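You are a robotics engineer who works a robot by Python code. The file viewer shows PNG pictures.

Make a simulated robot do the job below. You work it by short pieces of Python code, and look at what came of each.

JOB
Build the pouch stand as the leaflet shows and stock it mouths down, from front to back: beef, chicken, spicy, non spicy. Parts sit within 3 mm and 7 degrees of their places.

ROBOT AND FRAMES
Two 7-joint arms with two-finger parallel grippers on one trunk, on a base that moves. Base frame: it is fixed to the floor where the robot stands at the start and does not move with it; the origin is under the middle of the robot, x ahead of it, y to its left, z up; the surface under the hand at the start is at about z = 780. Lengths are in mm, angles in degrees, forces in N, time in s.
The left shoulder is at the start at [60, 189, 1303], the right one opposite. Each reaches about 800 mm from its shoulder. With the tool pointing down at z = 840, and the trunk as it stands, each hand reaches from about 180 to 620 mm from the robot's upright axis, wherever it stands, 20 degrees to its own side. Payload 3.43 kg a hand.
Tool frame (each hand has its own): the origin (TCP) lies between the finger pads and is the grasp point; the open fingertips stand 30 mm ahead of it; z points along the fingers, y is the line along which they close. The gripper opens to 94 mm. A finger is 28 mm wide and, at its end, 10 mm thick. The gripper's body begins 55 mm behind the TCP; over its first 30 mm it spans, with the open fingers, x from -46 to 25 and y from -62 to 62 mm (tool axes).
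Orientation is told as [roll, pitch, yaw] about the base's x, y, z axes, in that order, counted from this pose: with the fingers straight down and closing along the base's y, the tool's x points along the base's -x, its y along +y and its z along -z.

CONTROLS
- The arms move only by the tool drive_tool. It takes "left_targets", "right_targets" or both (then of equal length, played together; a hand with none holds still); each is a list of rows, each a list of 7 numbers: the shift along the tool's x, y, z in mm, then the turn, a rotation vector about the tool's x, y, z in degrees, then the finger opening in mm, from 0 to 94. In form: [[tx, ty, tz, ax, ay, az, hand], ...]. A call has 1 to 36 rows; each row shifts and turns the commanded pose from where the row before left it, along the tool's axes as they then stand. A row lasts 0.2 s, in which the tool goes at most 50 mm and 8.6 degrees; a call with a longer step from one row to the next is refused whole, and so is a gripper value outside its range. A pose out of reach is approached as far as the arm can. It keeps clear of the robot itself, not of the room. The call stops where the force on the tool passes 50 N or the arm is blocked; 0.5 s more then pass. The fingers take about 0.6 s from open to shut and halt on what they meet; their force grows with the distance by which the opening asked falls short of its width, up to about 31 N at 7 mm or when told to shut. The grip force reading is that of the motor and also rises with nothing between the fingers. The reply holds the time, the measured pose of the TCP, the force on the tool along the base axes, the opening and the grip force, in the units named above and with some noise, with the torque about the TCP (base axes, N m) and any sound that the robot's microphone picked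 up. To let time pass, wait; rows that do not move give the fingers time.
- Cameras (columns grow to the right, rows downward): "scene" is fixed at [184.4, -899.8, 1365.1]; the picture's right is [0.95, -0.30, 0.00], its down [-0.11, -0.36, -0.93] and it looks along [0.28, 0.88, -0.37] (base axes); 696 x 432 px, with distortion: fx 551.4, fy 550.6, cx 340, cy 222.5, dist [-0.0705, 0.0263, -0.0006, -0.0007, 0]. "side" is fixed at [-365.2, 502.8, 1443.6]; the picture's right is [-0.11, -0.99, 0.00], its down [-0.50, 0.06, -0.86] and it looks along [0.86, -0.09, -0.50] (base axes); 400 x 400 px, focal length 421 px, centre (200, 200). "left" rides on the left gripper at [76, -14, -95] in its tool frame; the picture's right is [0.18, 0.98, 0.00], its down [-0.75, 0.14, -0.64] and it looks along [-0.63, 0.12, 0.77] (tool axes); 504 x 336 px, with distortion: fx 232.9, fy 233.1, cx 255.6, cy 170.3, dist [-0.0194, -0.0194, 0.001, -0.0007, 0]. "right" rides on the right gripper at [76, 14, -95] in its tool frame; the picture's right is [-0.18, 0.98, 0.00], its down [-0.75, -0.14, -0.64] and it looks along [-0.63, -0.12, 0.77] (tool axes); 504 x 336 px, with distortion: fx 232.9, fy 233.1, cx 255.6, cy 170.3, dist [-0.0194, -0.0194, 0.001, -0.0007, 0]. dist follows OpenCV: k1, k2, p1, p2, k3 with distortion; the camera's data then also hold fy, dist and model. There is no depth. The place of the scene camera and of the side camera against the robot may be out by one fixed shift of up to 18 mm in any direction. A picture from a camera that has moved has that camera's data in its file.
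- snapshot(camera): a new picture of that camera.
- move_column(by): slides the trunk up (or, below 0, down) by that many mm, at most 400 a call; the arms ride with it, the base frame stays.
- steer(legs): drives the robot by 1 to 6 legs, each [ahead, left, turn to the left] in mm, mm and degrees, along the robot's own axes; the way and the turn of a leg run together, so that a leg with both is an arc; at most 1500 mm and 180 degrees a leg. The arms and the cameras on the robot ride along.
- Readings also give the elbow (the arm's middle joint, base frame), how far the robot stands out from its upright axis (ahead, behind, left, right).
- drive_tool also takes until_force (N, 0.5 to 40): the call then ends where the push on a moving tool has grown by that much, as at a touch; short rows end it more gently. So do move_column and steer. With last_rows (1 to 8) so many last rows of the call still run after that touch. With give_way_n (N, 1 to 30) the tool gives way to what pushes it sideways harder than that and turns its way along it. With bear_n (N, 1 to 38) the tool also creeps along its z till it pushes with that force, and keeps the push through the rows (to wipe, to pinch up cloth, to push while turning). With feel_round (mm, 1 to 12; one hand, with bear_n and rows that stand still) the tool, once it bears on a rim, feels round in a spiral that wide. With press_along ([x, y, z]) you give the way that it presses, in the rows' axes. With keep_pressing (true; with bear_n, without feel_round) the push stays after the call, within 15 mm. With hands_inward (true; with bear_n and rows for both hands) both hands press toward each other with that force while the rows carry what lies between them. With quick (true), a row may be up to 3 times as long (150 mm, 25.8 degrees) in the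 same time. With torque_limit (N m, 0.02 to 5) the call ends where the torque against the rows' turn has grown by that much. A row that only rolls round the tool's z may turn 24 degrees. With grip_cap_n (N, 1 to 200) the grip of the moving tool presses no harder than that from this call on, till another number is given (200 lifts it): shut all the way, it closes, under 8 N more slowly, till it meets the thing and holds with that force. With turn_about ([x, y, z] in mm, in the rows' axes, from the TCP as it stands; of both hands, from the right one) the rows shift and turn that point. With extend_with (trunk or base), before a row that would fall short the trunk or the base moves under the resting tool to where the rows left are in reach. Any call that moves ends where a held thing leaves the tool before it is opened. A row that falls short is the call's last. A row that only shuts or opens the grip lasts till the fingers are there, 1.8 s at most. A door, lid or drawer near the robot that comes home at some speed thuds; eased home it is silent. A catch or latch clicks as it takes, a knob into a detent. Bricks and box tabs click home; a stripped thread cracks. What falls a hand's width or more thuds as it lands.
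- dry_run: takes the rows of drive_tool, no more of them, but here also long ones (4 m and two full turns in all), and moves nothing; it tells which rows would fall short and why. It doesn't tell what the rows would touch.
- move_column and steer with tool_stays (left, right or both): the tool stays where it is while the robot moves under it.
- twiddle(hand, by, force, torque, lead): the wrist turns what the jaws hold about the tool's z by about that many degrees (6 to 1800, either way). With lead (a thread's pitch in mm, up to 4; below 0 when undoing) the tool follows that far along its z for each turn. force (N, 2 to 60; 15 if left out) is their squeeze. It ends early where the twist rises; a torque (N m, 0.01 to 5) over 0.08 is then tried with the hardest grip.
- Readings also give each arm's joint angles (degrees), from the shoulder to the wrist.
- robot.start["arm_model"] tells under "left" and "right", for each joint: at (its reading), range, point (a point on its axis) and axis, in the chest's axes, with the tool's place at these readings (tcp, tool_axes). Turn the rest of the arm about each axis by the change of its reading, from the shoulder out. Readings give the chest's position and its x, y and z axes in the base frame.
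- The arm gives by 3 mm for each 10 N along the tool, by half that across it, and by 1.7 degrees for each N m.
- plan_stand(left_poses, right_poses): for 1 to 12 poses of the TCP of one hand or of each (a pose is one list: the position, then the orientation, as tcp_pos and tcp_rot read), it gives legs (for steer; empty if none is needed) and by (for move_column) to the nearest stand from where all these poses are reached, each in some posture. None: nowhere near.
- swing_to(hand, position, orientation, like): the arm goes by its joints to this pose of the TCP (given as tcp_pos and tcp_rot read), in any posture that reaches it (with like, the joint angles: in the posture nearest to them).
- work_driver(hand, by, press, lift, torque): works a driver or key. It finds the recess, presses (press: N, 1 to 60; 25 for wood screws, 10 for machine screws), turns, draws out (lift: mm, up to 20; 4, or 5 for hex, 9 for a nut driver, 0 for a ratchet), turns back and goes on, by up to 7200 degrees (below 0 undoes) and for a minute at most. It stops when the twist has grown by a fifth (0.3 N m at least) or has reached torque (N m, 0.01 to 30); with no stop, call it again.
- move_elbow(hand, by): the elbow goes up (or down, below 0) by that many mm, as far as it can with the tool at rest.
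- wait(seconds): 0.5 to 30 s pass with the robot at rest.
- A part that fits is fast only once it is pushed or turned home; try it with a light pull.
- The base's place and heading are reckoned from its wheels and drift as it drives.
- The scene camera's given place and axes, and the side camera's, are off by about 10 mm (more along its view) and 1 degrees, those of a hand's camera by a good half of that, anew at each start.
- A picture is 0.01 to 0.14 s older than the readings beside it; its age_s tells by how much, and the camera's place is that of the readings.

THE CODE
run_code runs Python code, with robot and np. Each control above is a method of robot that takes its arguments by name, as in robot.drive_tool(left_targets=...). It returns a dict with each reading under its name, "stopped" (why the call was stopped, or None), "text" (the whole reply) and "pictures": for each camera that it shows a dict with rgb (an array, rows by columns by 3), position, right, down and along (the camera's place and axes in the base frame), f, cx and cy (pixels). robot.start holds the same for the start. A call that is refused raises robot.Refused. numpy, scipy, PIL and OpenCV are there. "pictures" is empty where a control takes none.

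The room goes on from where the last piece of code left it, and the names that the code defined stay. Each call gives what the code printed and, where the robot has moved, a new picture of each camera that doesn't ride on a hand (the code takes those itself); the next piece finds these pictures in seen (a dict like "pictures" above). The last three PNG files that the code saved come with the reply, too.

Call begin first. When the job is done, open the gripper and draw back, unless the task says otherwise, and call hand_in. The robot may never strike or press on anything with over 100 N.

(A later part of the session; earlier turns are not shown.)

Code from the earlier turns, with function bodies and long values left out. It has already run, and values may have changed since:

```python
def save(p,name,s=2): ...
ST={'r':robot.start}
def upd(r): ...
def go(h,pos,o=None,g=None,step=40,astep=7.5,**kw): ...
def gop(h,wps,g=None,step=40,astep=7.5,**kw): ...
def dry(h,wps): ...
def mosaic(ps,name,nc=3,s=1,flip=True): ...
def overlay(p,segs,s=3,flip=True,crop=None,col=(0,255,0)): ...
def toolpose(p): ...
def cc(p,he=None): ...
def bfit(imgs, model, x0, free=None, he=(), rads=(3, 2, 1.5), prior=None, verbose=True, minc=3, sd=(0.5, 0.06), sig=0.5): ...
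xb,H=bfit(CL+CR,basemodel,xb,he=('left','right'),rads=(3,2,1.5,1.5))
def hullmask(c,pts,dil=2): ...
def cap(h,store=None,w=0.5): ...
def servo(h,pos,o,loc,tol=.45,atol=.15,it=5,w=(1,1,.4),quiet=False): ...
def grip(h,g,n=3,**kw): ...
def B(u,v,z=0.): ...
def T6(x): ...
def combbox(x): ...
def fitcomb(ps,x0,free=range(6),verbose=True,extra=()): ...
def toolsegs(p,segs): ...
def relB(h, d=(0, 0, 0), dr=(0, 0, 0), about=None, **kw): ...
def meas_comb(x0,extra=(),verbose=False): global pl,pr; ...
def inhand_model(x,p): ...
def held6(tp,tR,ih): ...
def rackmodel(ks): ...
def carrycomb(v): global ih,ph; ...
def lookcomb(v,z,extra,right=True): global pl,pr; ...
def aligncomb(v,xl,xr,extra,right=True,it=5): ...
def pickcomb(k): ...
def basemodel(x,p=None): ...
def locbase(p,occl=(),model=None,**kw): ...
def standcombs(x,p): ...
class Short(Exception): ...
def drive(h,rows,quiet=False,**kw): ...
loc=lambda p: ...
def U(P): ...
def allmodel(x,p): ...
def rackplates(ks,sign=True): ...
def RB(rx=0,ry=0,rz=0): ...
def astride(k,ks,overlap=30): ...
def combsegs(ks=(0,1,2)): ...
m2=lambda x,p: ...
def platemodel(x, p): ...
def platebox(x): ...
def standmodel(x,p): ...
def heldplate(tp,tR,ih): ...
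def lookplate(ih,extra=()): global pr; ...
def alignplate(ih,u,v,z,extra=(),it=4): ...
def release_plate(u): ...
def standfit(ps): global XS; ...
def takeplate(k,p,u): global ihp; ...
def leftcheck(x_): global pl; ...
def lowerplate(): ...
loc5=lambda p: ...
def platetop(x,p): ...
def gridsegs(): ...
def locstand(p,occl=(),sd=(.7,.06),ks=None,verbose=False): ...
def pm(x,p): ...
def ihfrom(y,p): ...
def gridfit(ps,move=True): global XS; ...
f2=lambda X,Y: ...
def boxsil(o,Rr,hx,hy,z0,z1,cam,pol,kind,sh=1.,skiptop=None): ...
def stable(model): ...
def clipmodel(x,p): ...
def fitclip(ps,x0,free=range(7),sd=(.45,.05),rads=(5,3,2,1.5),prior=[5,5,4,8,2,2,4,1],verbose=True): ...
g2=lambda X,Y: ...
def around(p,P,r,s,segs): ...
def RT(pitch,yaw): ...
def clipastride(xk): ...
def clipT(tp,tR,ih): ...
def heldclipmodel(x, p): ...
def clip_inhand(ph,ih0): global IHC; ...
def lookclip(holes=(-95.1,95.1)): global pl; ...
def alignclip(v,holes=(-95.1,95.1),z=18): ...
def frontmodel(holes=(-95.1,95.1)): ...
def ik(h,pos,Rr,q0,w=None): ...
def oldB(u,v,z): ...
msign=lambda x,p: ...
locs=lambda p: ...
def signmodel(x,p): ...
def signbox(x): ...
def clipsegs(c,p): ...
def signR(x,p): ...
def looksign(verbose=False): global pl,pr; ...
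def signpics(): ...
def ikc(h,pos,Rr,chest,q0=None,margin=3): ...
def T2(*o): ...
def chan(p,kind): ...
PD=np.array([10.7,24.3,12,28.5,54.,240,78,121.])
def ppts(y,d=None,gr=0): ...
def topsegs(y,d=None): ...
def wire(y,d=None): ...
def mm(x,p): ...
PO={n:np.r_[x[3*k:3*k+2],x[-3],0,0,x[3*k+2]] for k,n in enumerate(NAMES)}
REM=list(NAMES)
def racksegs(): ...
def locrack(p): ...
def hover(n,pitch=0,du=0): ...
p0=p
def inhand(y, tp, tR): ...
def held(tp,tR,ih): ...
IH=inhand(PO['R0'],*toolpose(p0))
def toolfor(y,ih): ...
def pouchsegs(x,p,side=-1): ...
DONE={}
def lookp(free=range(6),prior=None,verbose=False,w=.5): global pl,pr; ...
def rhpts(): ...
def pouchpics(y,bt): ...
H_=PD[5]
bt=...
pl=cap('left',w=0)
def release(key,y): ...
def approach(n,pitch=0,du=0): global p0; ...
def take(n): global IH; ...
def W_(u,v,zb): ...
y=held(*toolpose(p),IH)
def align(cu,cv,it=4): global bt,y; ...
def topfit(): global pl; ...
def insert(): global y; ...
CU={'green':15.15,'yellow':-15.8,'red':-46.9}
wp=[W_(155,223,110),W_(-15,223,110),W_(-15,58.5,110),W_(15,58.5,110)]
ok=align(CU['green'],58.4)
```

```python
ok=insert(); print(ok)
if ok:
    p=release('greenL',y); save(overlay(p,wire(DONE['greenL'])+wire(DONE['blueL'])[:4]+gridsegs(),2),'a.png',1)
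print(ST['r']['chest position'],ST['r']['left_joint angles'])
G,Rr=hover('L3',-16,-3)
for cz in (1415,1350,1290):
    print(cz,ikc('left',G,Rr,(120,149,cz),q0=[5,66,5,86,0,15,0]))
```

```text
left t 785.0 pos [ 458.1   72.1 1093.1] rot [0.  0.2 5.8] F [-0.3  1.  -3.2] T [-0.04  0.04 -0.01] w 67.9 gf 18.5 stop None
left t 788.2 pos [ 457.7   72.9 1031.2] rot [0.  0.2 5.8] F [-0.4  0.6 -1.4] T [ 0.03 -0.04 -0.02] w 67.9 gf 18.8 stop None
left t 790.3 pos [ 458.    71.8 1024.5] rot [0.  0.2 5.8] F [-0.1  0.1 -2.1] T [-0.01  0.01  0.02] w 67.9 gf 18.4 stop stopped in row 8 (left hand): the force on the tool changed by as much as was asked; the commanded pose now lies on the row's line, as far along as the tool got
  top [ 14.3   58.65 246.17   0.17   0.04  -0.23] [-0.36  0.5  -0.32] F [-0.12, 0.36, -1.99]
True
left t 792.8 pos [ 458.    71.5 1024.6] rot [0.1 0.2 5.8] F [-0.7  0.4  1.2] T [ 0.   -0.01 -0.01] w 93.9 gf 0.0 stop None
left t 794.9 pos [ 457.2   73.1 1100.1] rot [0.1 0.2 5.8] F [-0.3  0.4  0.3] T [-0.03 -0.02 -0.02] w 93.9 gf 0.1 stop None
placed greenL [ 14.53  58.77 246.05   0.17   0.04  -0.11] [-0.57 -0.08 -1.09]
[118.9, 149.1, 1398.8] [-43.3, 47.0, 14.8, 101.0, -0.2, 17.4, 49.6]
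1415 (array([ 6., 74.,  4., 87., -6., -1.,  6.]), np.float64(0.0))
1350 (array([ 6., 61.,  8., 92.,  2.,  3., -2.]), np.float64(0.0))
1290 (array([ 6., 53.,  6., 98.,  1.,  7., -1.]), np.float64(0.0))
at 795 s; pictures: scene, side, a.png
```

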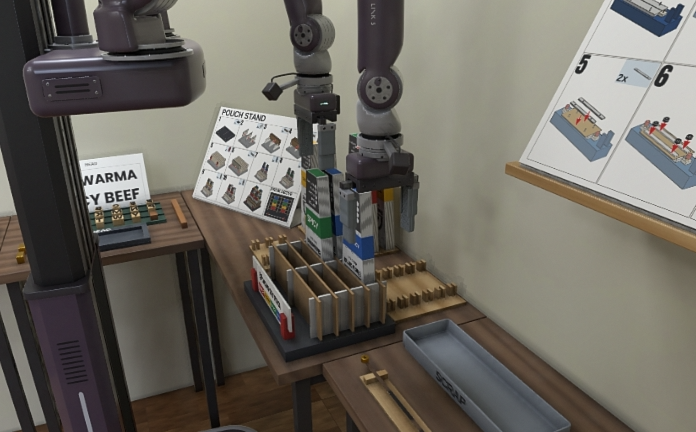

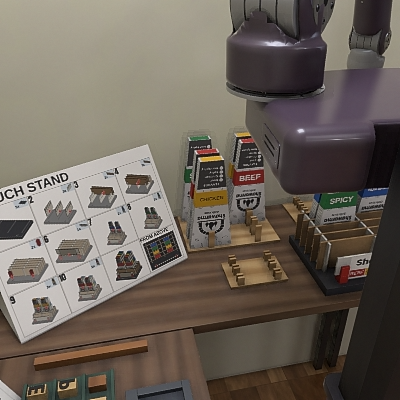

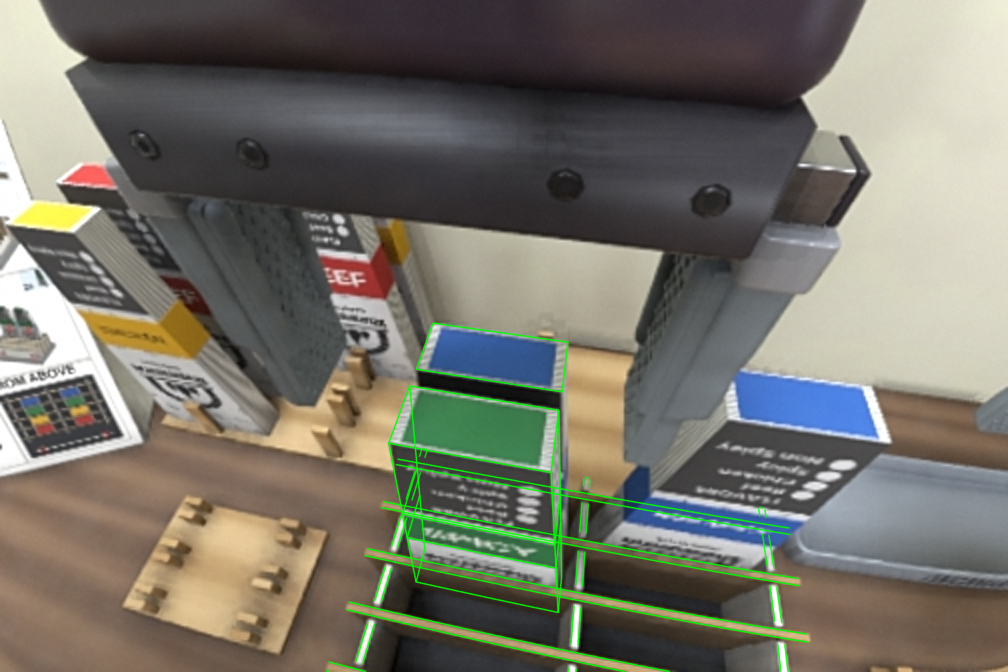

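```python
for bx in (120,70,30):
    print('bx',bx)
    for (u,v,z) in ((241,348,208),(241,348,475),(240,222,208),(100,223,475),(-18,223,332),(-18,-59,332),(12,-59,222),(-50,-59,332)):
        print('  ',u,v,z,*ikc('left',B(u,v,z),RT(-16,0),(bx,149,1410),q0=[0,60,0,90,0,20,0]))
```

```text
bx 120
   241 348 208 [ 6. 72.  6. 86. -0. -1.  1.] 0.0
   241 348 475 [  6.  37.  -4. 105.   0.  26.   0.] 0.0
   240 222 208 [-11.  63.  31.  63. -28.  10.  45.] 0.0
   100 223 475 [-18.  16.   9. 125. -24.  16.  47.] 0.0
   -18 223 332 [-32.  34.  23. 138.  21. -29.  19.] 0.0
   -18 -59 332 [-62.  50.  15.  87. -34.  27.  99.] 0.0
   12 -59 222 [-59.  64.  25.  65. -38.  24. 100.] 0.0
   -50 -59 332 [-66.  47.  18.  87. -35.  27. 104.] 0.0
bx 70
   241 348 208 [ 5. 80.  0. 74. -1. 10.  2.] 0.0
   241 348 475 [ 5. 46. -7. 91. -0. 33.  1.] 0.0
   240 222 208 [-10.  82.   0.  67. -16.  16.  31.] 0.0
   100 223 475 [-16.  26.   1. 118. -17.  20.  38.] 0.0
   -18 223 332 [-26.  38.  16. 133.  23. -22.  10.] 0.0
   -18 -59 332 [-57.  57.   6.  84. -31.  29.  90.] 0.0
   12 -59 222 [-54.  74.  10.  66. -33.  26.  90.] 0.0
   -50 -59 332 [-60.  53.  10.  86. -33.  28.  95.] 0.0
bx 30
   241 348 208 [ 5. 87. -4. 60. -1. 21.  2.] 0.0
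   241 348 475 [ 5. 54. -9. 79. -0. 41.  2.] 0.0
   240 222 208 [-9. 92. -7. 53. -9. 27. 23.] 0.0
   100 223 475 [-14.  33.  -2. 110. -13.  24.  32.] 0.0
   -18 223 332 [-22.  42.  10. 129.  28. -16.   1.] 0.0
   -18 -59 332 [-53.  62.   1.  80. -27.  31.  82.] 0.0
   12 -59 222 [-50.  82.   0.  62. -28.  29.  80.] 0.0
   -50 -59 332 [-56.  58.   4.  83. -29.  30.  88.] 0.0
at 795 s; pictures: none, as the robot has not moved
```

```python
r=upd(robot.move_column(by=15)); r=upd(robot.steer(legs=[[-85,0,0]])); print(r['stopped'],r['robot x, y, heading'],r['chest position'])
PV=[]; cap('left',PV)
go('right',B(25,-228,190),RB(0,0,90)); cap('right',PV)
go('left',B(-20,-20,310),RT(0,0)); cap('left',PV)
go('left',B(0,130,310),RT(0,0)); cap('left',PV)
def standmodel(x,p):
    global xb
    x0=xb.copy(); xb=x0.copy(); xb[:4]=x[:4]
    try: sg=gridsegs()
    finally: xb=x0
    return sg
for p in PV:
    p['m0']=p['mask']
    for z in DONE.values(): p['mask']=p['mask']|hullmask(cc(p),ppts(z,gr=2.5),1)
    if p['hand']=='left': p['mask']=p['mask']|hullmask(cc(p),rhpts(),1)
x=bfit(PV,standmodel,xb[:4].copy(),prior=[4,4,.3,.7],rads=(4,3,2,1.5),minc=5); print(x-xb[:4],[p['d'][:3] for p in PV])
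xb[:2]=x[:2]; xb[3]=x[3]
mosaic([overlay(p,gridsegs()+sum([topsegs(z) for z in DONE.values()],[])+racksegs(),2) for p in PV],'a.png',2,.8)
```

```text
None [33.5, 151.6, -0.7] [30.3, 149.9, 1413.6]
right t 799.8 pos [ 497.6 -212.   992.2] rot [ 0.  -0.3 95.9] F [-0.1 -1.2 -0.3] T [ 0.03 -0.01  0.01] w 93.9 gf 0.0 stop None
left t 801.4 pos [ 430.6  -11.3 1111.6] rot [0.5 0.4 5.7] F [ 0.  -0.4  0.4] T [0.02 0.   0.01] w 93.9 gf 0.1 stop None
left t 803.2 pos [ 435.5  140.6 1109.6] rot [-0.1 -0.2  6.2] F [-0.1  0.3 -0.4] T [-0.03  0.   -0.06] w 93.9 gf 0.1 stop None
 n [293, 90, 330, 195] mad [0.46 0.38 0.33 0.34]
 x [448.41  12.03 801.16   5.92]
 sd [0.28 0.29 0.22 0.04]
[-0.87  0.01  0.28 -0.05] [array([ 0.96,  0.08, -0.11]), array([-0.13, -0.49, -0.37]), array([-0.34,  0.47, -0.24]), array([-0.48, -0.07, -0.07])]
at 804 s; pictures: scene, side, a.png
```

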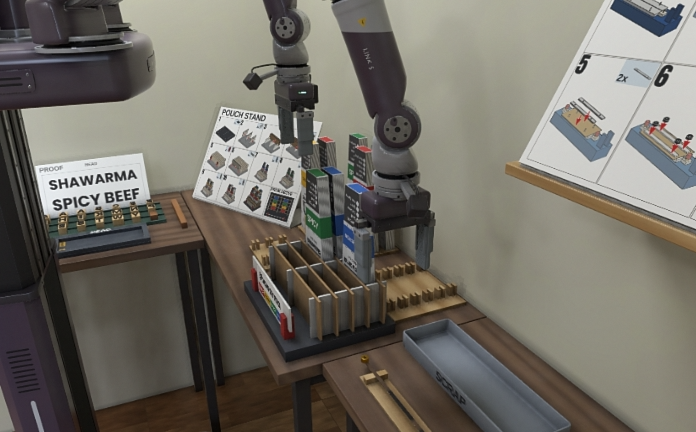

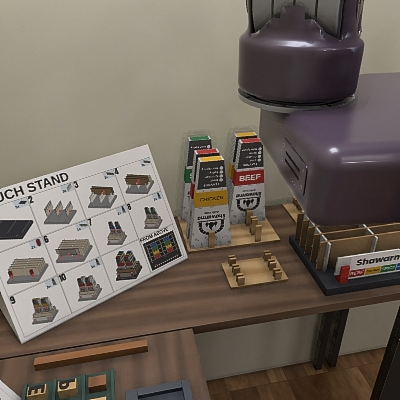

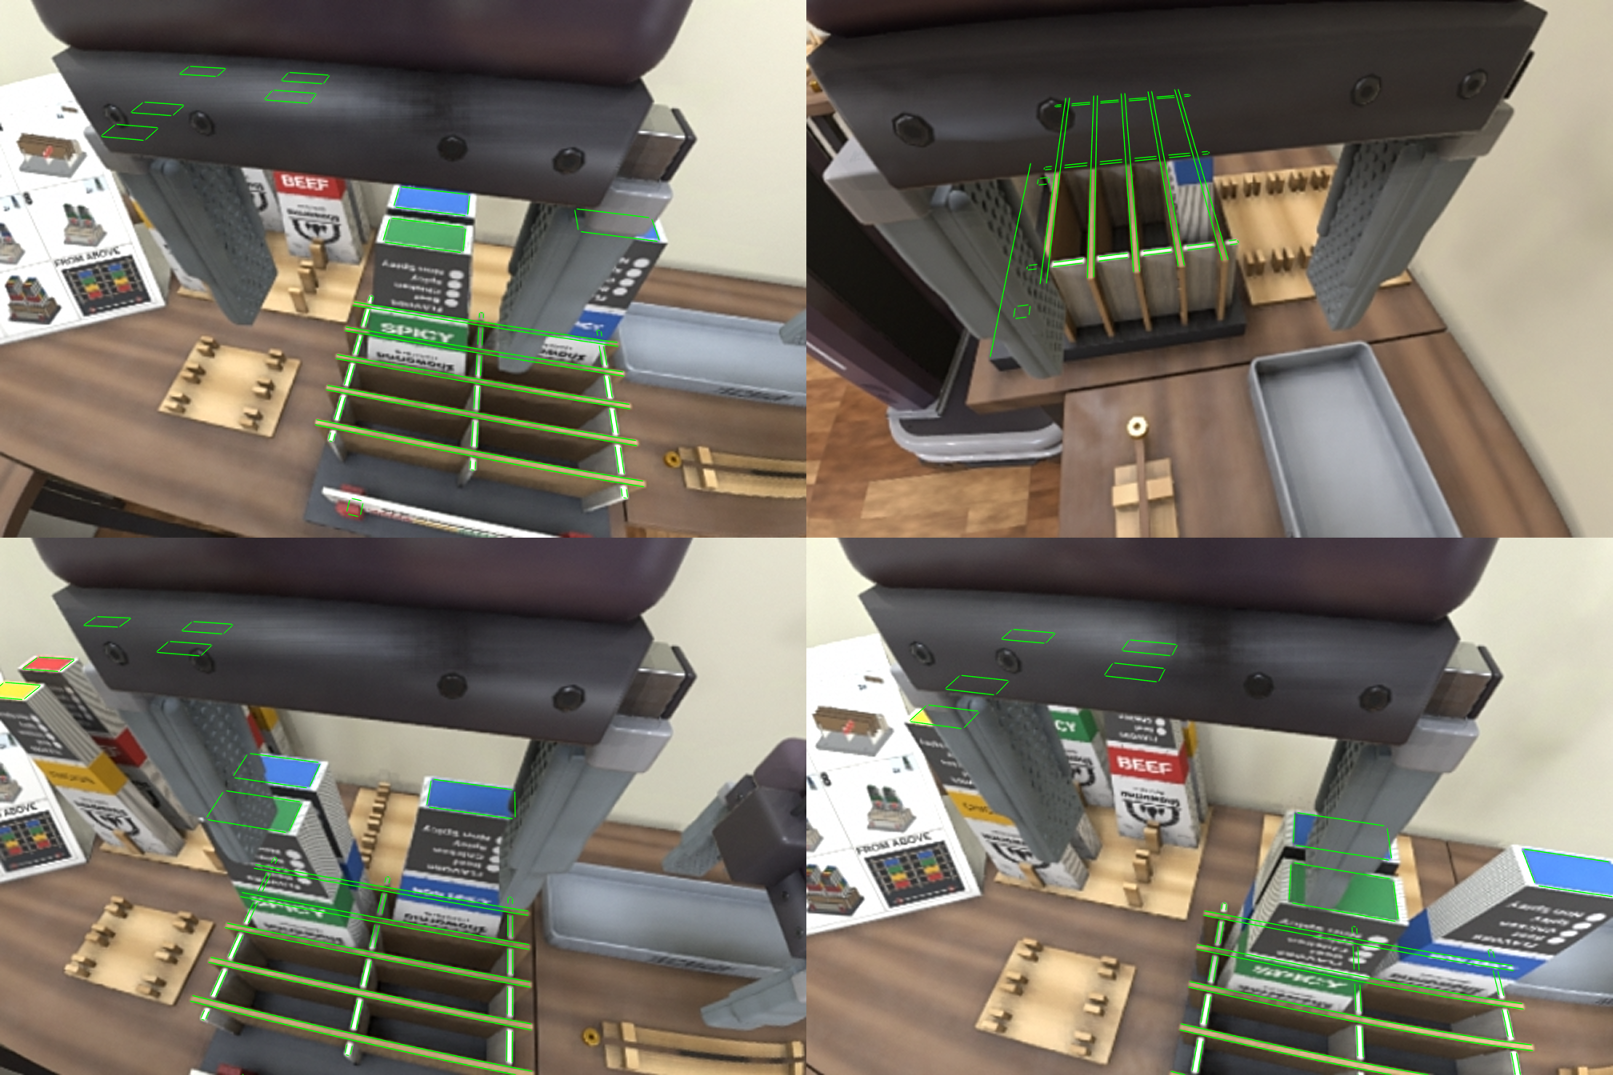

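```python
G,Rr=hover('L3',-16,-3); g=U(G)
wp=[(B(130,300,310),RT(0,0)),(B(215,348,285),Rr)]
_=dry('left',wp+[(G+[0,0,66],Rr),(G,Rr),(G+[0,0,282],Rr),(B(-15,-59,490),Rr),(B(-15,-59,332),Rr),(B(12,-59,222),Rr)])
gop('left',wp,g=94)
go('left',G+[0,0,66],Rr,step=4,until_force=2.5)
p=cap('left'); locrack(p); print(U(toolpose(p)[0]),ST['r']['left_joint angles'])
save(overlay(p,racksegs(),2),'a.png',1)
sc=robot.snapshot(camera='scene')['pictures']['scene']; save(sc['rgb'][20:220,280:460],'b.png',5)
```

```text
every row is in reach
left t 806.0 pos [ 621.5  381.2 1085.9] rot [  0.  -15.9   6.1] F [ 0.3  0.4 -0.5] T [-0.03 -0.03  0.  ] w 93.9 gf 0.1 stop None
left t 808.5 pos [ 653.6  382.7 1074.3] rot [  0.1 -16.    5.6] F [-0.5 -0.1 -0.3] T [ 0.   -0.02  0.  ] w 93.9 gf 0.0 stop None
   d [-1.02  1.19  0.6 ]
[240.82 348.66 274.39] [4.8, 70.7, 6.9, 65.1, -0.8, 21.2, 1.8]
at 809 s; pictures: scene, side, a.png, b.png
```

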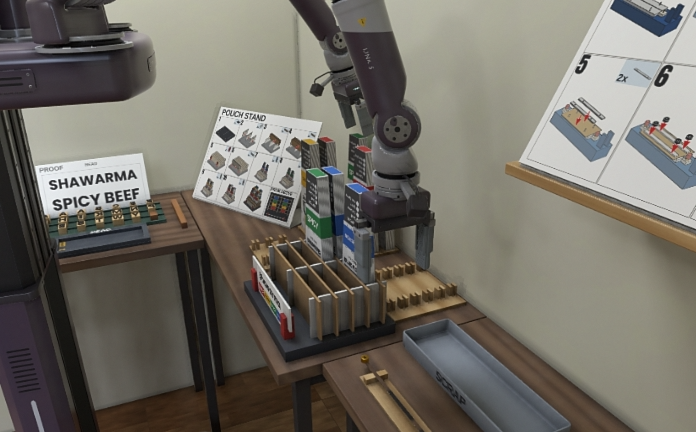

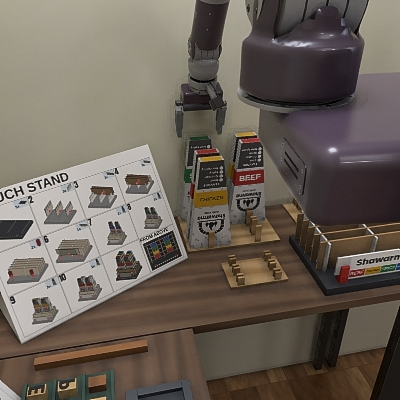

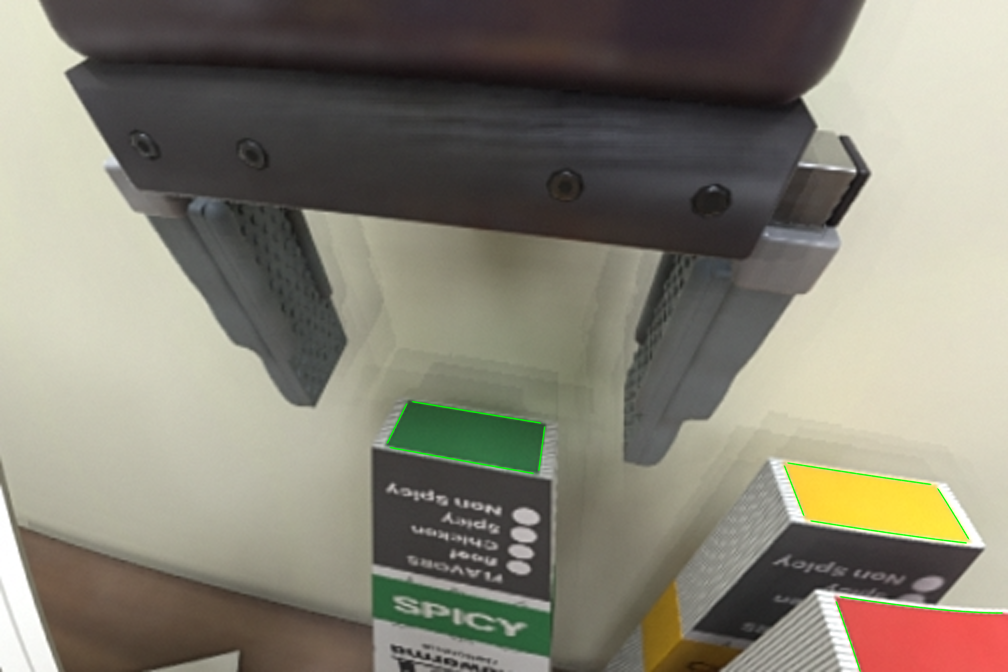

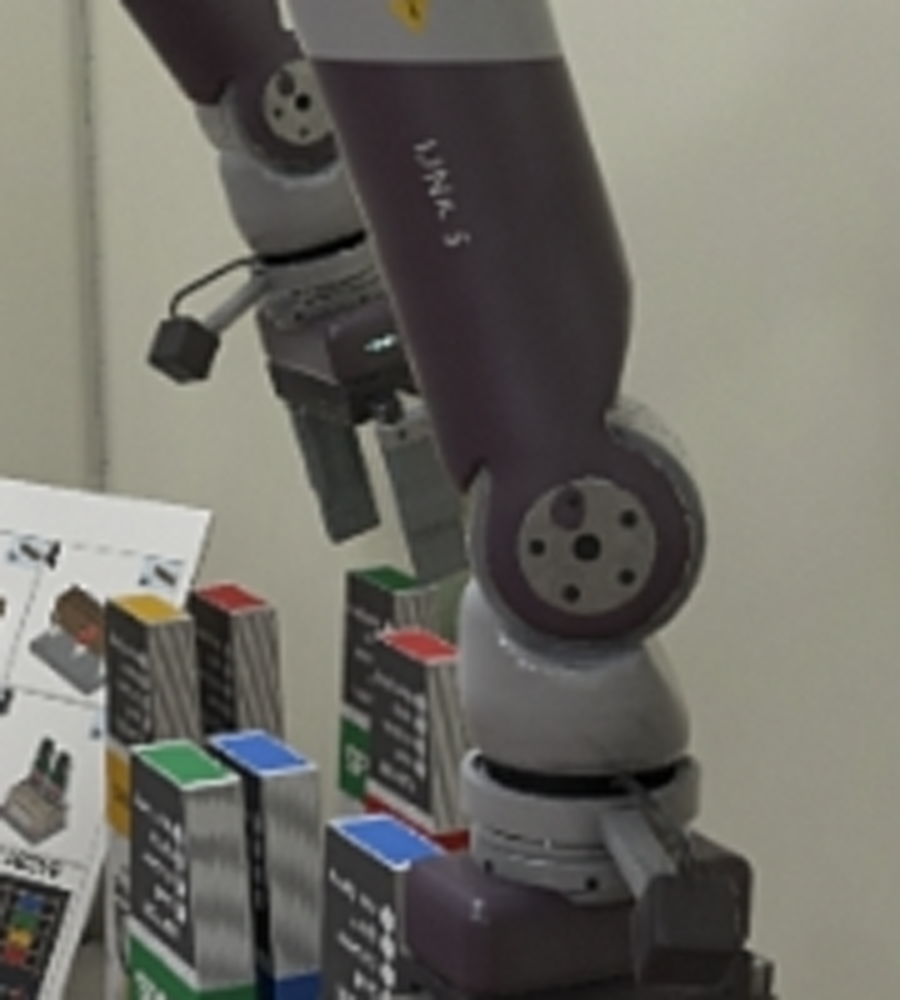

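```python
def take(n,capn=22):
    global IH
    drive('left',[[0,0,0,0,0,0,g] for g in (86,80,76)])
    grip('left',0,3,grip_cap_n=capn); assert 62<ST['r']['left_gripper_width']<74
    IH=inhand(PO[n],*toolpose(p0)); REM.remove(n)
    r=relB('left',(0,0,60),step=5,hold=1,until_force=7); assert not ST['r']['stopped']
    p=cap('left'); print(ST['r']['left_mean force']); return p
def refit_ih(p,upd_=False):
    global IH
    y0=np.r_[held(*toolpose(p),IH),PD[2:]]
    y=bfit([p],pouchsegs,y0,free=range(6),prior=[1,1,1,1,1,1]+[1]*6,sd=(.01,.001),rads=(5,3,2,1.5),minc=6,verbose=False); print('  shift in hand',(y-y0)[:6])
    if upd_: IH=inhand(y[:6],*toolpose(p))
    return y
relB('left',(0,0,-66),step=5,until_force=3); assert not ST['r']['stopped']
p0,e,er=servo('left',G,Rr,locrack,tol=.55,atol=.3,it=4)
p=take('L3',200); y=refit_ih(p)
mosaic([overlay(p0,wire(PO['L3']),3,crop=(120,60,380,336)),overlay(p,wire(held(*toolpose(p),IH)),3,crop=(120,60,380,336))],'a.png',2,1)
```

```text
left t 812.2 pos [ 653.7  381.8 1008. ] rot [  0.1 -15.9   5.6] F [-0.1 -0.5 -0.4] T [-0.06  0.02  0.01] w 93.9 gf 0.0 stop None
   d [-0.1   1.29  0.55]
  err [-0.62  0.26 -0.4 ] [0.01 0.04 0.2 ]
   d [-1.1   0.63  0.06]
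  err [0.34 0.45 0.79] [-0.    0.05  0.2 ]
left t 815.0 pos [ 653.   382.6 1007.3] rot [ -0.1 -16.2   5.5] F [-0.8 -0.8 -1. ] T [ 0.    0.   -0.04] w 76.4 gf 0.1 stop None
left t 816.0 pos [ 653.2  382.7 1007.3] rot [ -0.1 -16.    5.5] F [-0.4  0.9  0.6] T [ 0.02  0.01 -0.03] w 68.4 gf 31.0 stop None
left t 818.8 pos [ 653.7  382.4 1067.4] rot [ -0.1 -16.    5.5] F [-0.2 -0.3 -1.5] T [ 0.01  0.02 -0.02] w 68.4 gf 31.2 stop None
[0.09, -0.33, -2.13]
  shift in hand [-1.16 -1.41 -0.15  0.25 -0.56  0.2 ]
at 819 s; pictures: scene, side, a.png
```

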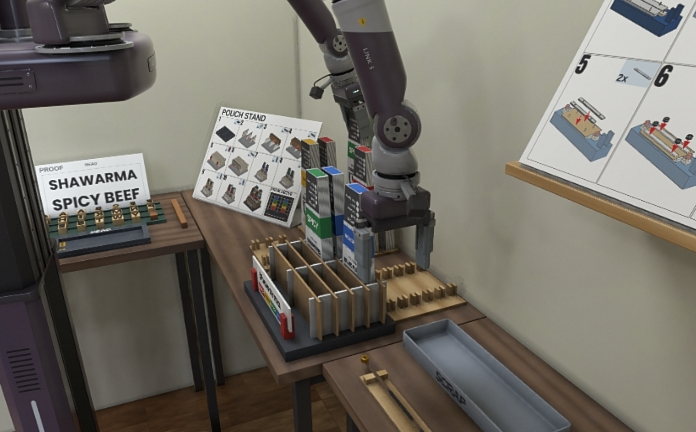

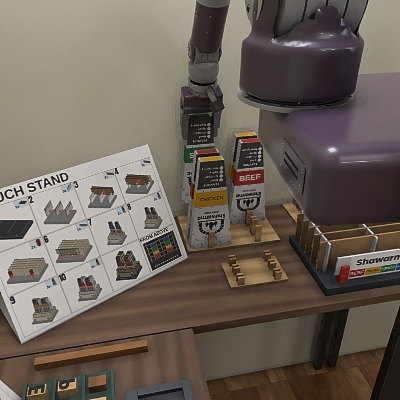

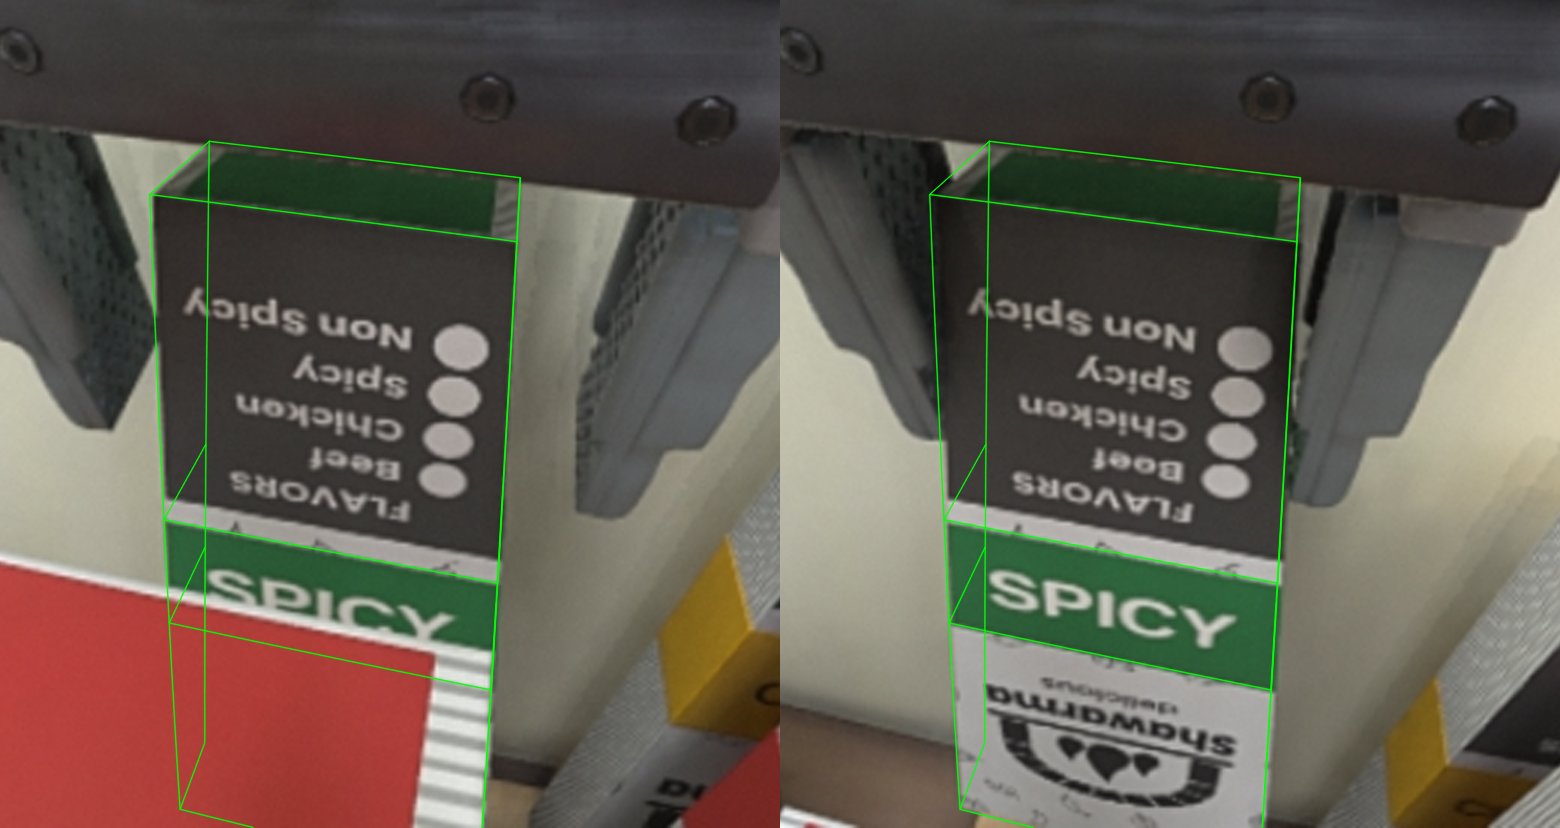

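```python
wp=[W_(220,348,70),W_(215,348,268),W_(-15,-59,268),W_(-15,-59,110),W_(14,-59,110)]
_=dry('left',wp)
gop('left',wp[:2],step=16)
p=cap('left'); y=refit_ih(p); print(y[:6],y[2]-H_); assert y[2]-H_>262
gop('left',wp[2:3],step=22); gop('left',wp[3:4],step=18); print(ST['r']['left_joint angles'])
p=cap('left'); y=refit_ih(p); print(y[:6])
pr=cap('right',w=0)
save(overlay(p,wire(y[:6])+gridsegs(),2),'a.png',1); save(overlay(pr,wire(y[:6])+gridsegs(),2),'b.png',1)
```

```text
every row is in reach
left t 823.0 pos [ 621.5  379.2 1291.9] rot [ -0.1 -16.1   6. ] F [ 0.3  0.5 -2.3] T [ 0.03 -0.01  0.  ] w 68.4 gf 30.6 stop None
  shift in hand [-0.51 -1.19  0.38  0.14  0.46  0.03]
[212.69 346.55 516.39   0.07   0.42   0.32] 269.88706483727947
left t 829.0 pos [ 435.6  -48.1 1289.1] rot [  0.  -16.1   6. ] F [ 1.2 -0.4 -2.8] T [-0.01  0.03  0.  ] w 68.4 gf 30.8 stop None
left t 831.2 pos [ 436.4  -48.1 1134.5] rot [ -0.1 -16.    5.6] F [-0.2  0.7 -2. ] T [ 0.01 -0.03  0.  ] w 68.4 gf 31.3 stop None
[-53.5, 54.9, 16.1, 71.5, -26.9, 31.8, 81.6]
  shift in hand [ 1.67 -1.4   0.3   0.27  3.31  0.12]
[-13.55 -60.13 358.39   0.22   3.34  -0.03]
at 832 s; pictures: scene, side, a.png, b.png
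```

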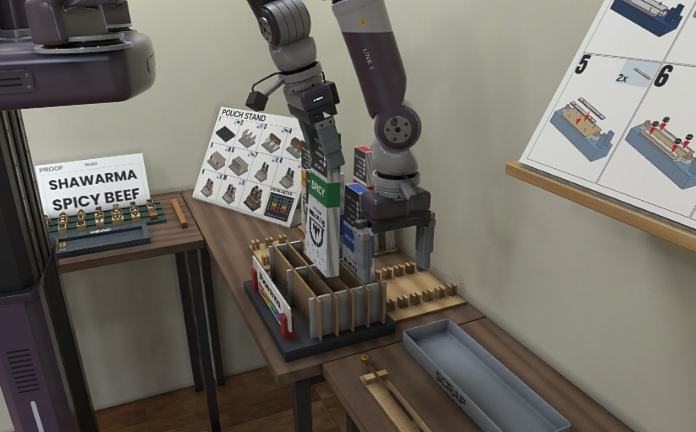

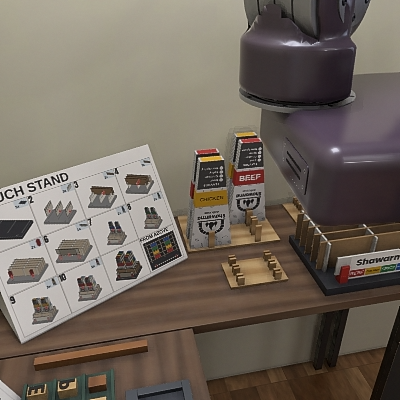

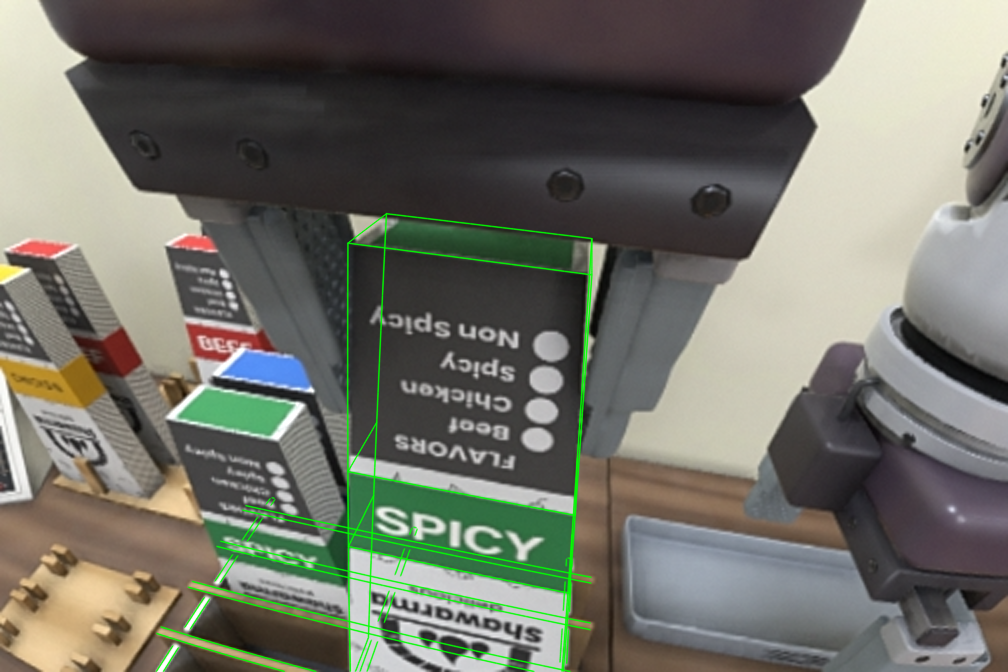

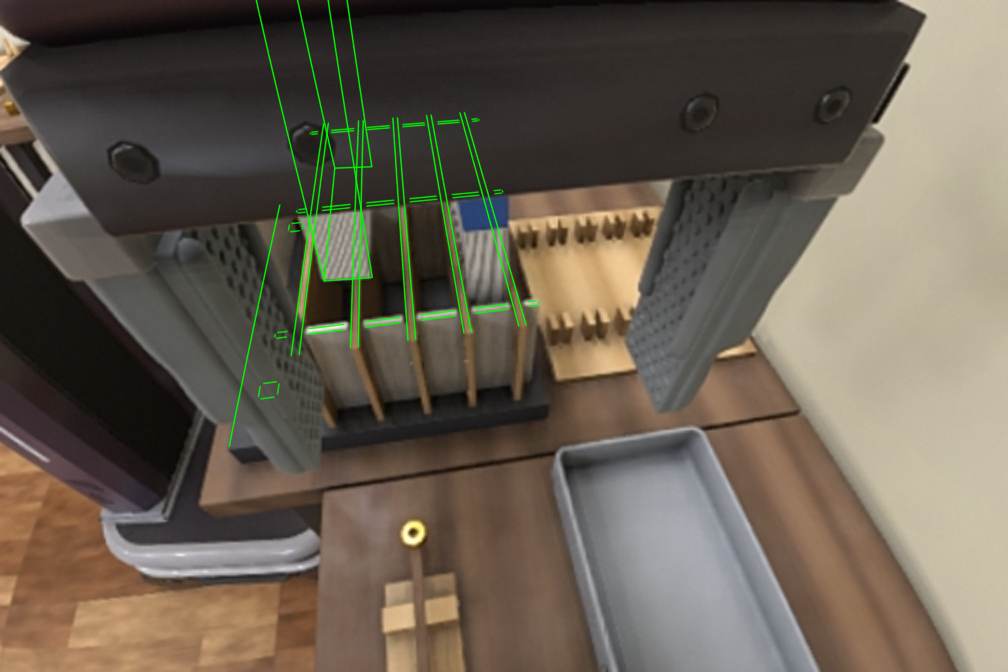

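```python
p=cap('left'); y=refit_ih(p,True)
go('left',*W_(-20,-59,108),step=3,astep=.5)
for i in range(3):
    p=cap('left',w=1); y=refit_ih(p); print(y[:6])
y=refit_ih(p,True)
y,bt=lookp(w=0); pouchpics(y,bt)
```

```text
shift in hand [ 1.75 -1.6   0.24  0.33  3.35  0.18]
left t 833.8 pos [ 431.2  -48.9 1130.7] rot [ -0.4 -19.2   5.6] F [-0.7 -0.3 -2.2] T [-0.01  0.03  0.01] w 68.4 gf 31.2 stop None
  shift in hand [ 1.35 -0.54 -0.42  0.16  1.08  0.08]
[-19.27 -61.11 353.99   0.12   1.38  -0.02]
  shift in hand [ 1.39 -0.55 -0.38  0.15  1.13  0.07]
[-19.22 -61.02 354.03   0.12   1.45  -0.04]
  shift in hand [ 1.4  -0.49 -0.37  0.13  1.17  0.06]
[-19.21 -61.06 354.04   0.09   1.48  -0.04]
  shift in hand [ 1.4  -0.49 -0.37  0.13  1.17  0.06]
  top [-17.92 -60.58 353.69   0.01   1.81  -0.16] bottom [-25.7  -60.52 107.31] (by hand [-25.09 -60.32 107.77] ) d [0.41 0.32 0.15] [-0.34 -0.58 -0.5 ]
at 837 s; pictures: scene, side, a.png
```

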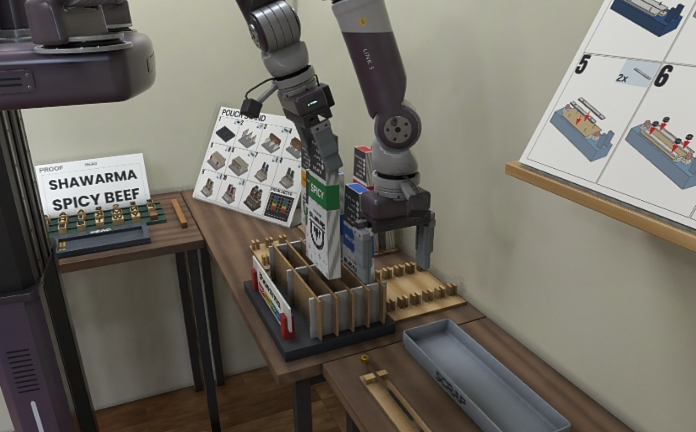

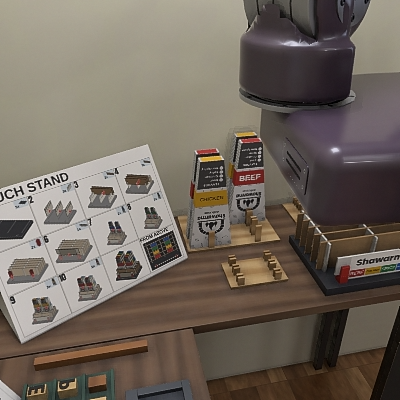

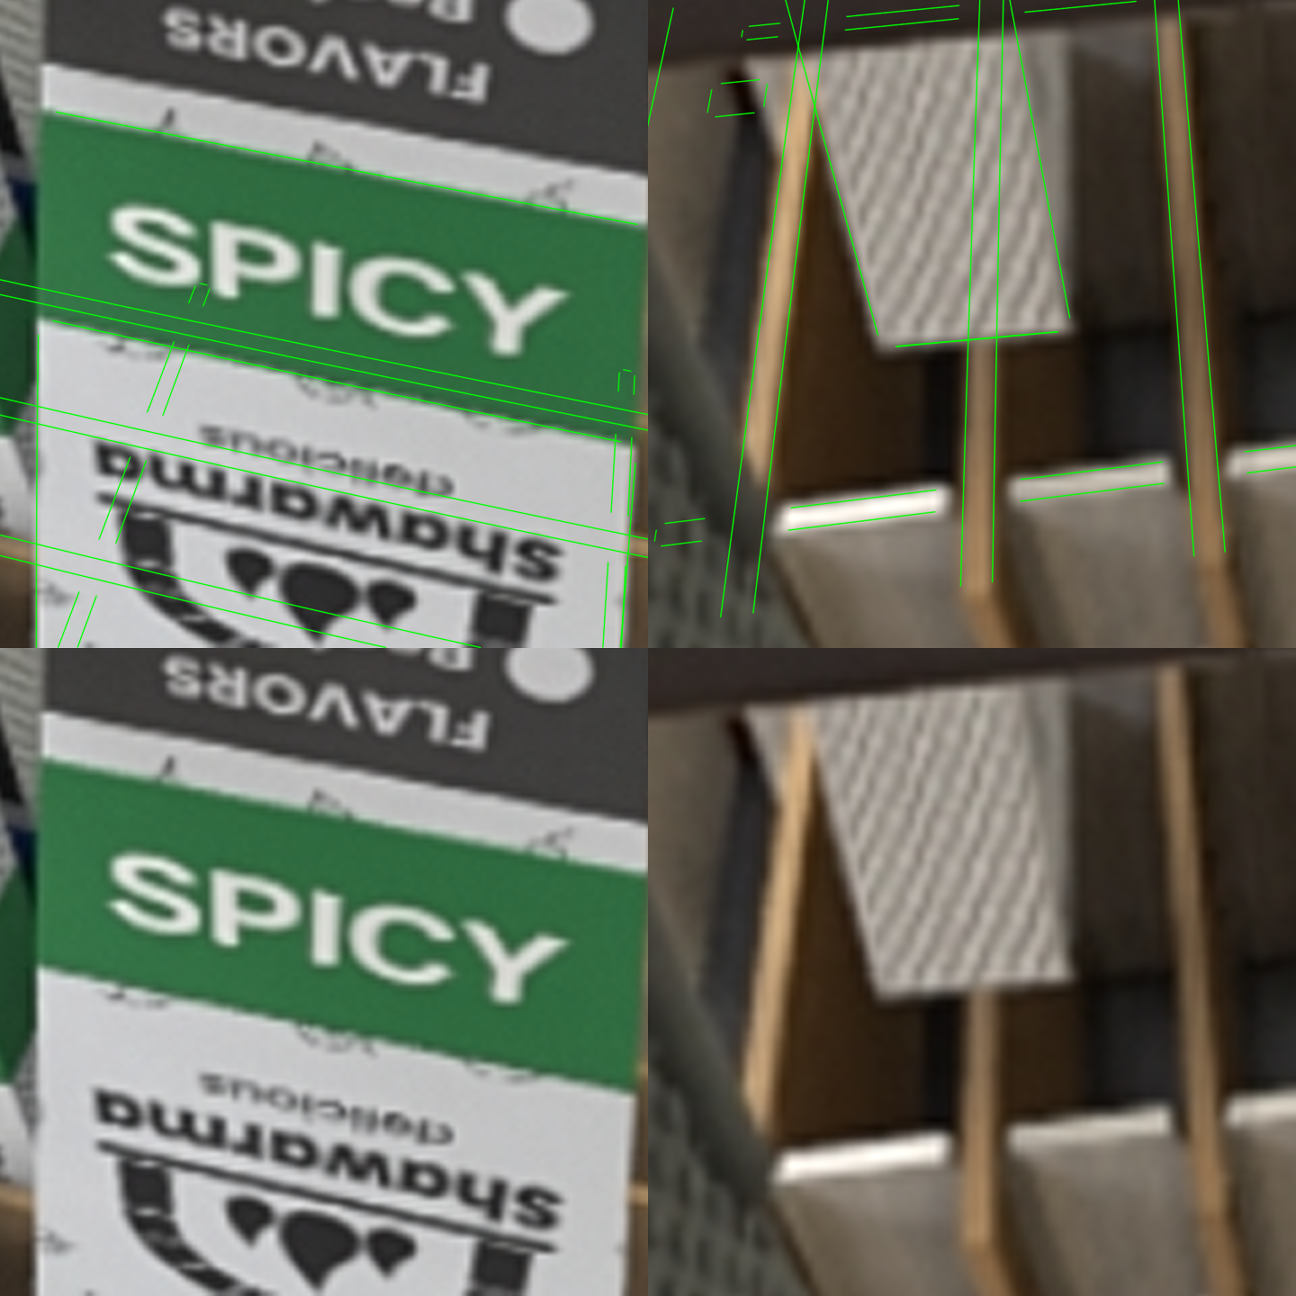

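```python
IH=inhand(y[:6],*toolpose(pl))
relB('left',(30,1.3,-14),dr=(0,-1.2,0),about=B(*bt),step=2.5,hold=1,until_force=2.5)
p=cap('left'); y=refit_ih(p,True)
y,bt=lookp(w=0); IH=inhand(y[:6],*toolpose(pl)); pouchpics(y,bt)
```

```text
left t 839.7 pos [ 455.7  -46.3 1113.9] rot [ -0.2 -20.4   5.5] F [-1.1 -0.3 -2.4] T [0.01 0.01 0.  ] w 68.2 gf 31.0 stop None
  shift in hand [ 0.15  0.28  0.17 -0.    0.45  0.  ]
  top [  7.8  -58.6  338.04   0.11   1.15  -0.26] bottom [  2.84 -58.12  91.6 ] (by hand [  3.32 -57.97  91.74] ) d [0.54 1.11 0.61] [-0.37 -0.58 -0.5 ]
at 840 s; pictures: scene, side, a.png
```

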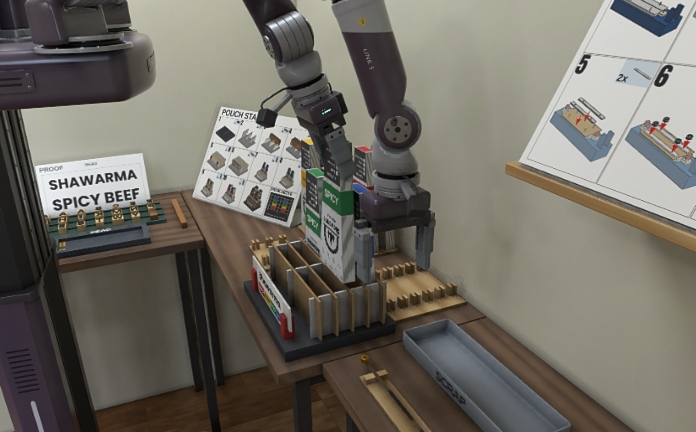

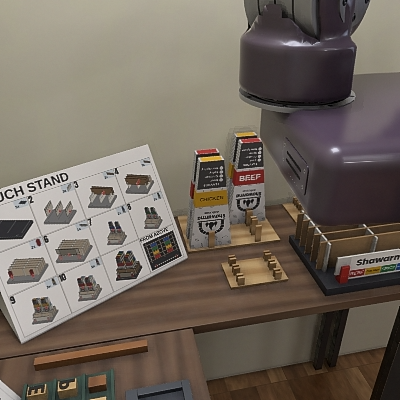

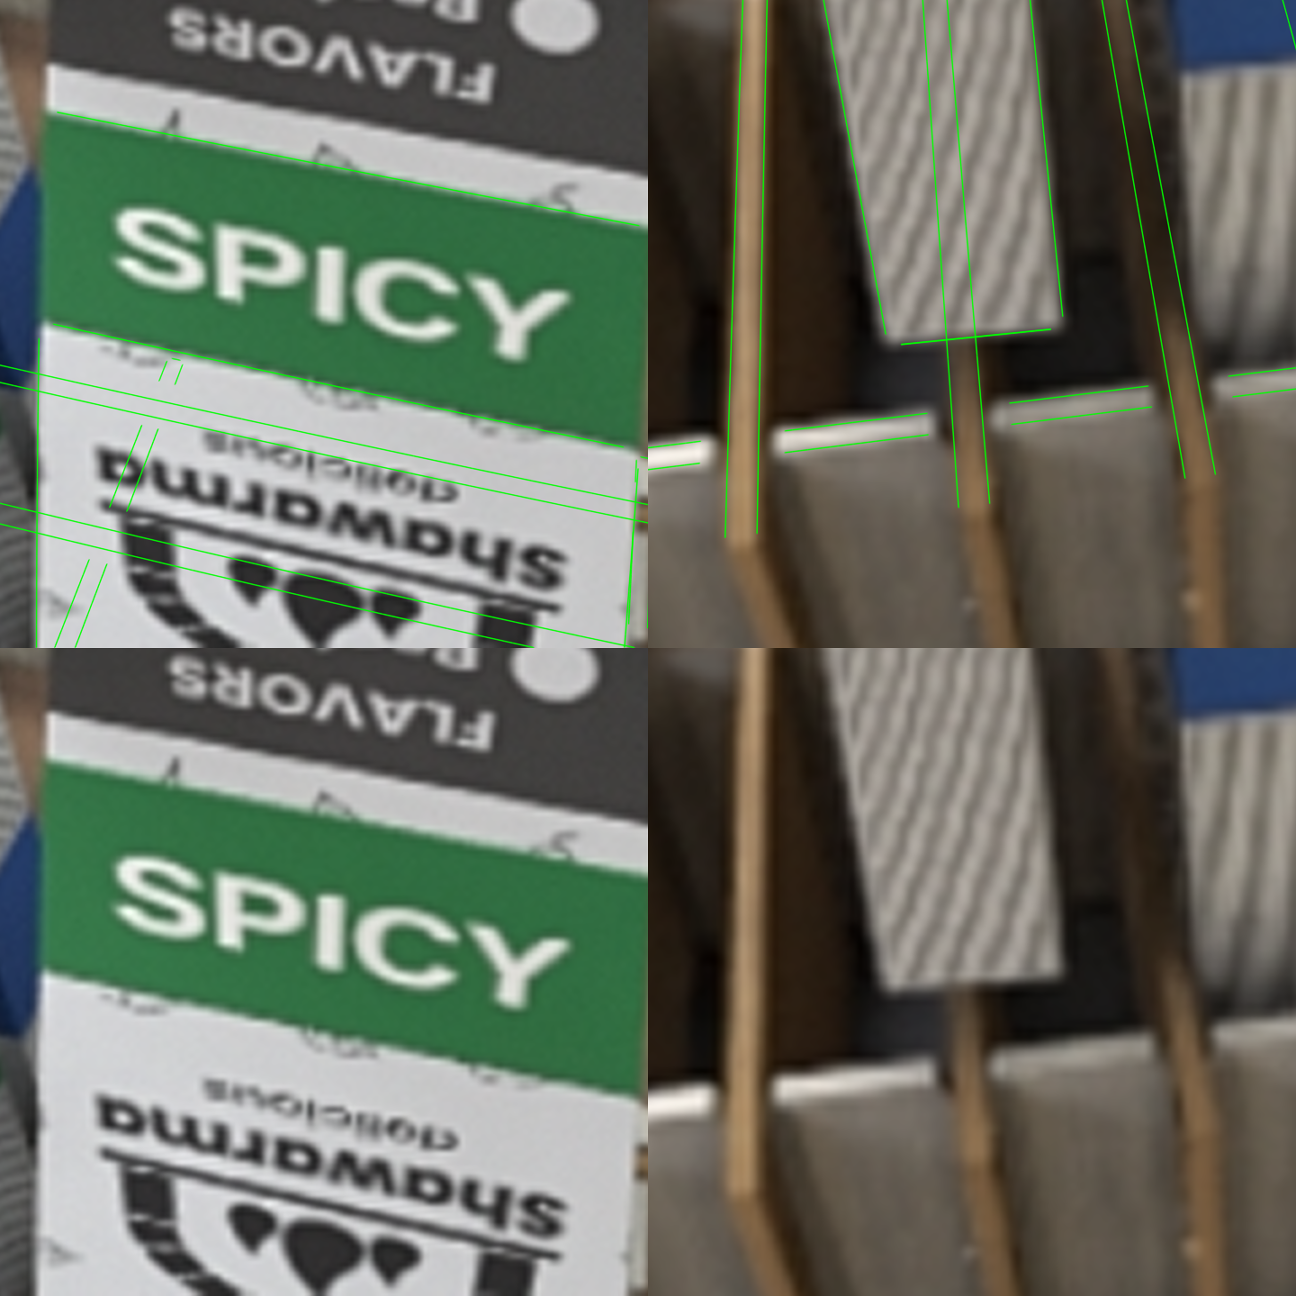

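```python
def align2(cu,cv,it=4):
    global y,bt,IH
    for i in range(it+1):
        y,bt=lookp(); IH=inhand(y[:6],*toolpose(pl)); e=np.array([cu-bt[0],cv-bt[1],85.5-bt[2]])
        if abs(e[0])<.65 and abs(e[1])<.7 and abs(e[2])<2.5: return True
        if i==it: return False
        relB('left',e*(1 if i==0 else .75),step=2.5,hold=1,until_force=2.5); assert not ST['r']['stopped']
ok=align2(CU['green']+.2,-58.9); print(ok); pouchpics(y,bt)
if ok:
    relB('left',(0,0,-16),step=2,hold=1,until_force=2)
    y,bt=lookp(); save(overlay(pr,gridsegs(),5,crop=(150,80,330,220)),'b.png',1)
```

```text
top [  7.86 -58.51 338.01   0.08   1.19  -0.27] bottom [  2.73 -58.13  91.57] (by hand [  2.81 -58.12  91.61] ) d [0.51 1.14 0.62] [-0.33 -0.61 -0.48]
left t 842.3 pos [ 469.4  -44.7 1107.5] rot [ -0.2 -20.4   5.6] F [-1.2  0.5 -1.3] T [0.   0.03 0.01] w 68.2 gf 31.0 stop None
  top [ 21.62 -59.42 331.15   0.08   1.49  -0.28] bottom [ 15.23 -59.04  84.74] (by hand [ 15.94 -59.07  84.89] ) d [0.31 0.51 0.22] [-0.36 -0.61 -0.46]
True
left t 844.8 pos [ 470.1  -44.3 1091.7] rot [ -0.2 -20.4   5.5] F [ 1.2 -0.1 -1.7] T [ 0.03 -0.02 -0.02] w 68.2 gf 30.6 stop None
  top [ 21.13 -59.57 316.52   0.19   1.4   -0.11] bottom [ 15.11 -58.72  70.1 ] (by hand [ 15.05 -58.88  69.95] ) d [-0.32  0.52  0.01] [-0.23 -0.59 -0.48]
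at 845 s; pictures: scene, side, a.png, b.png
```

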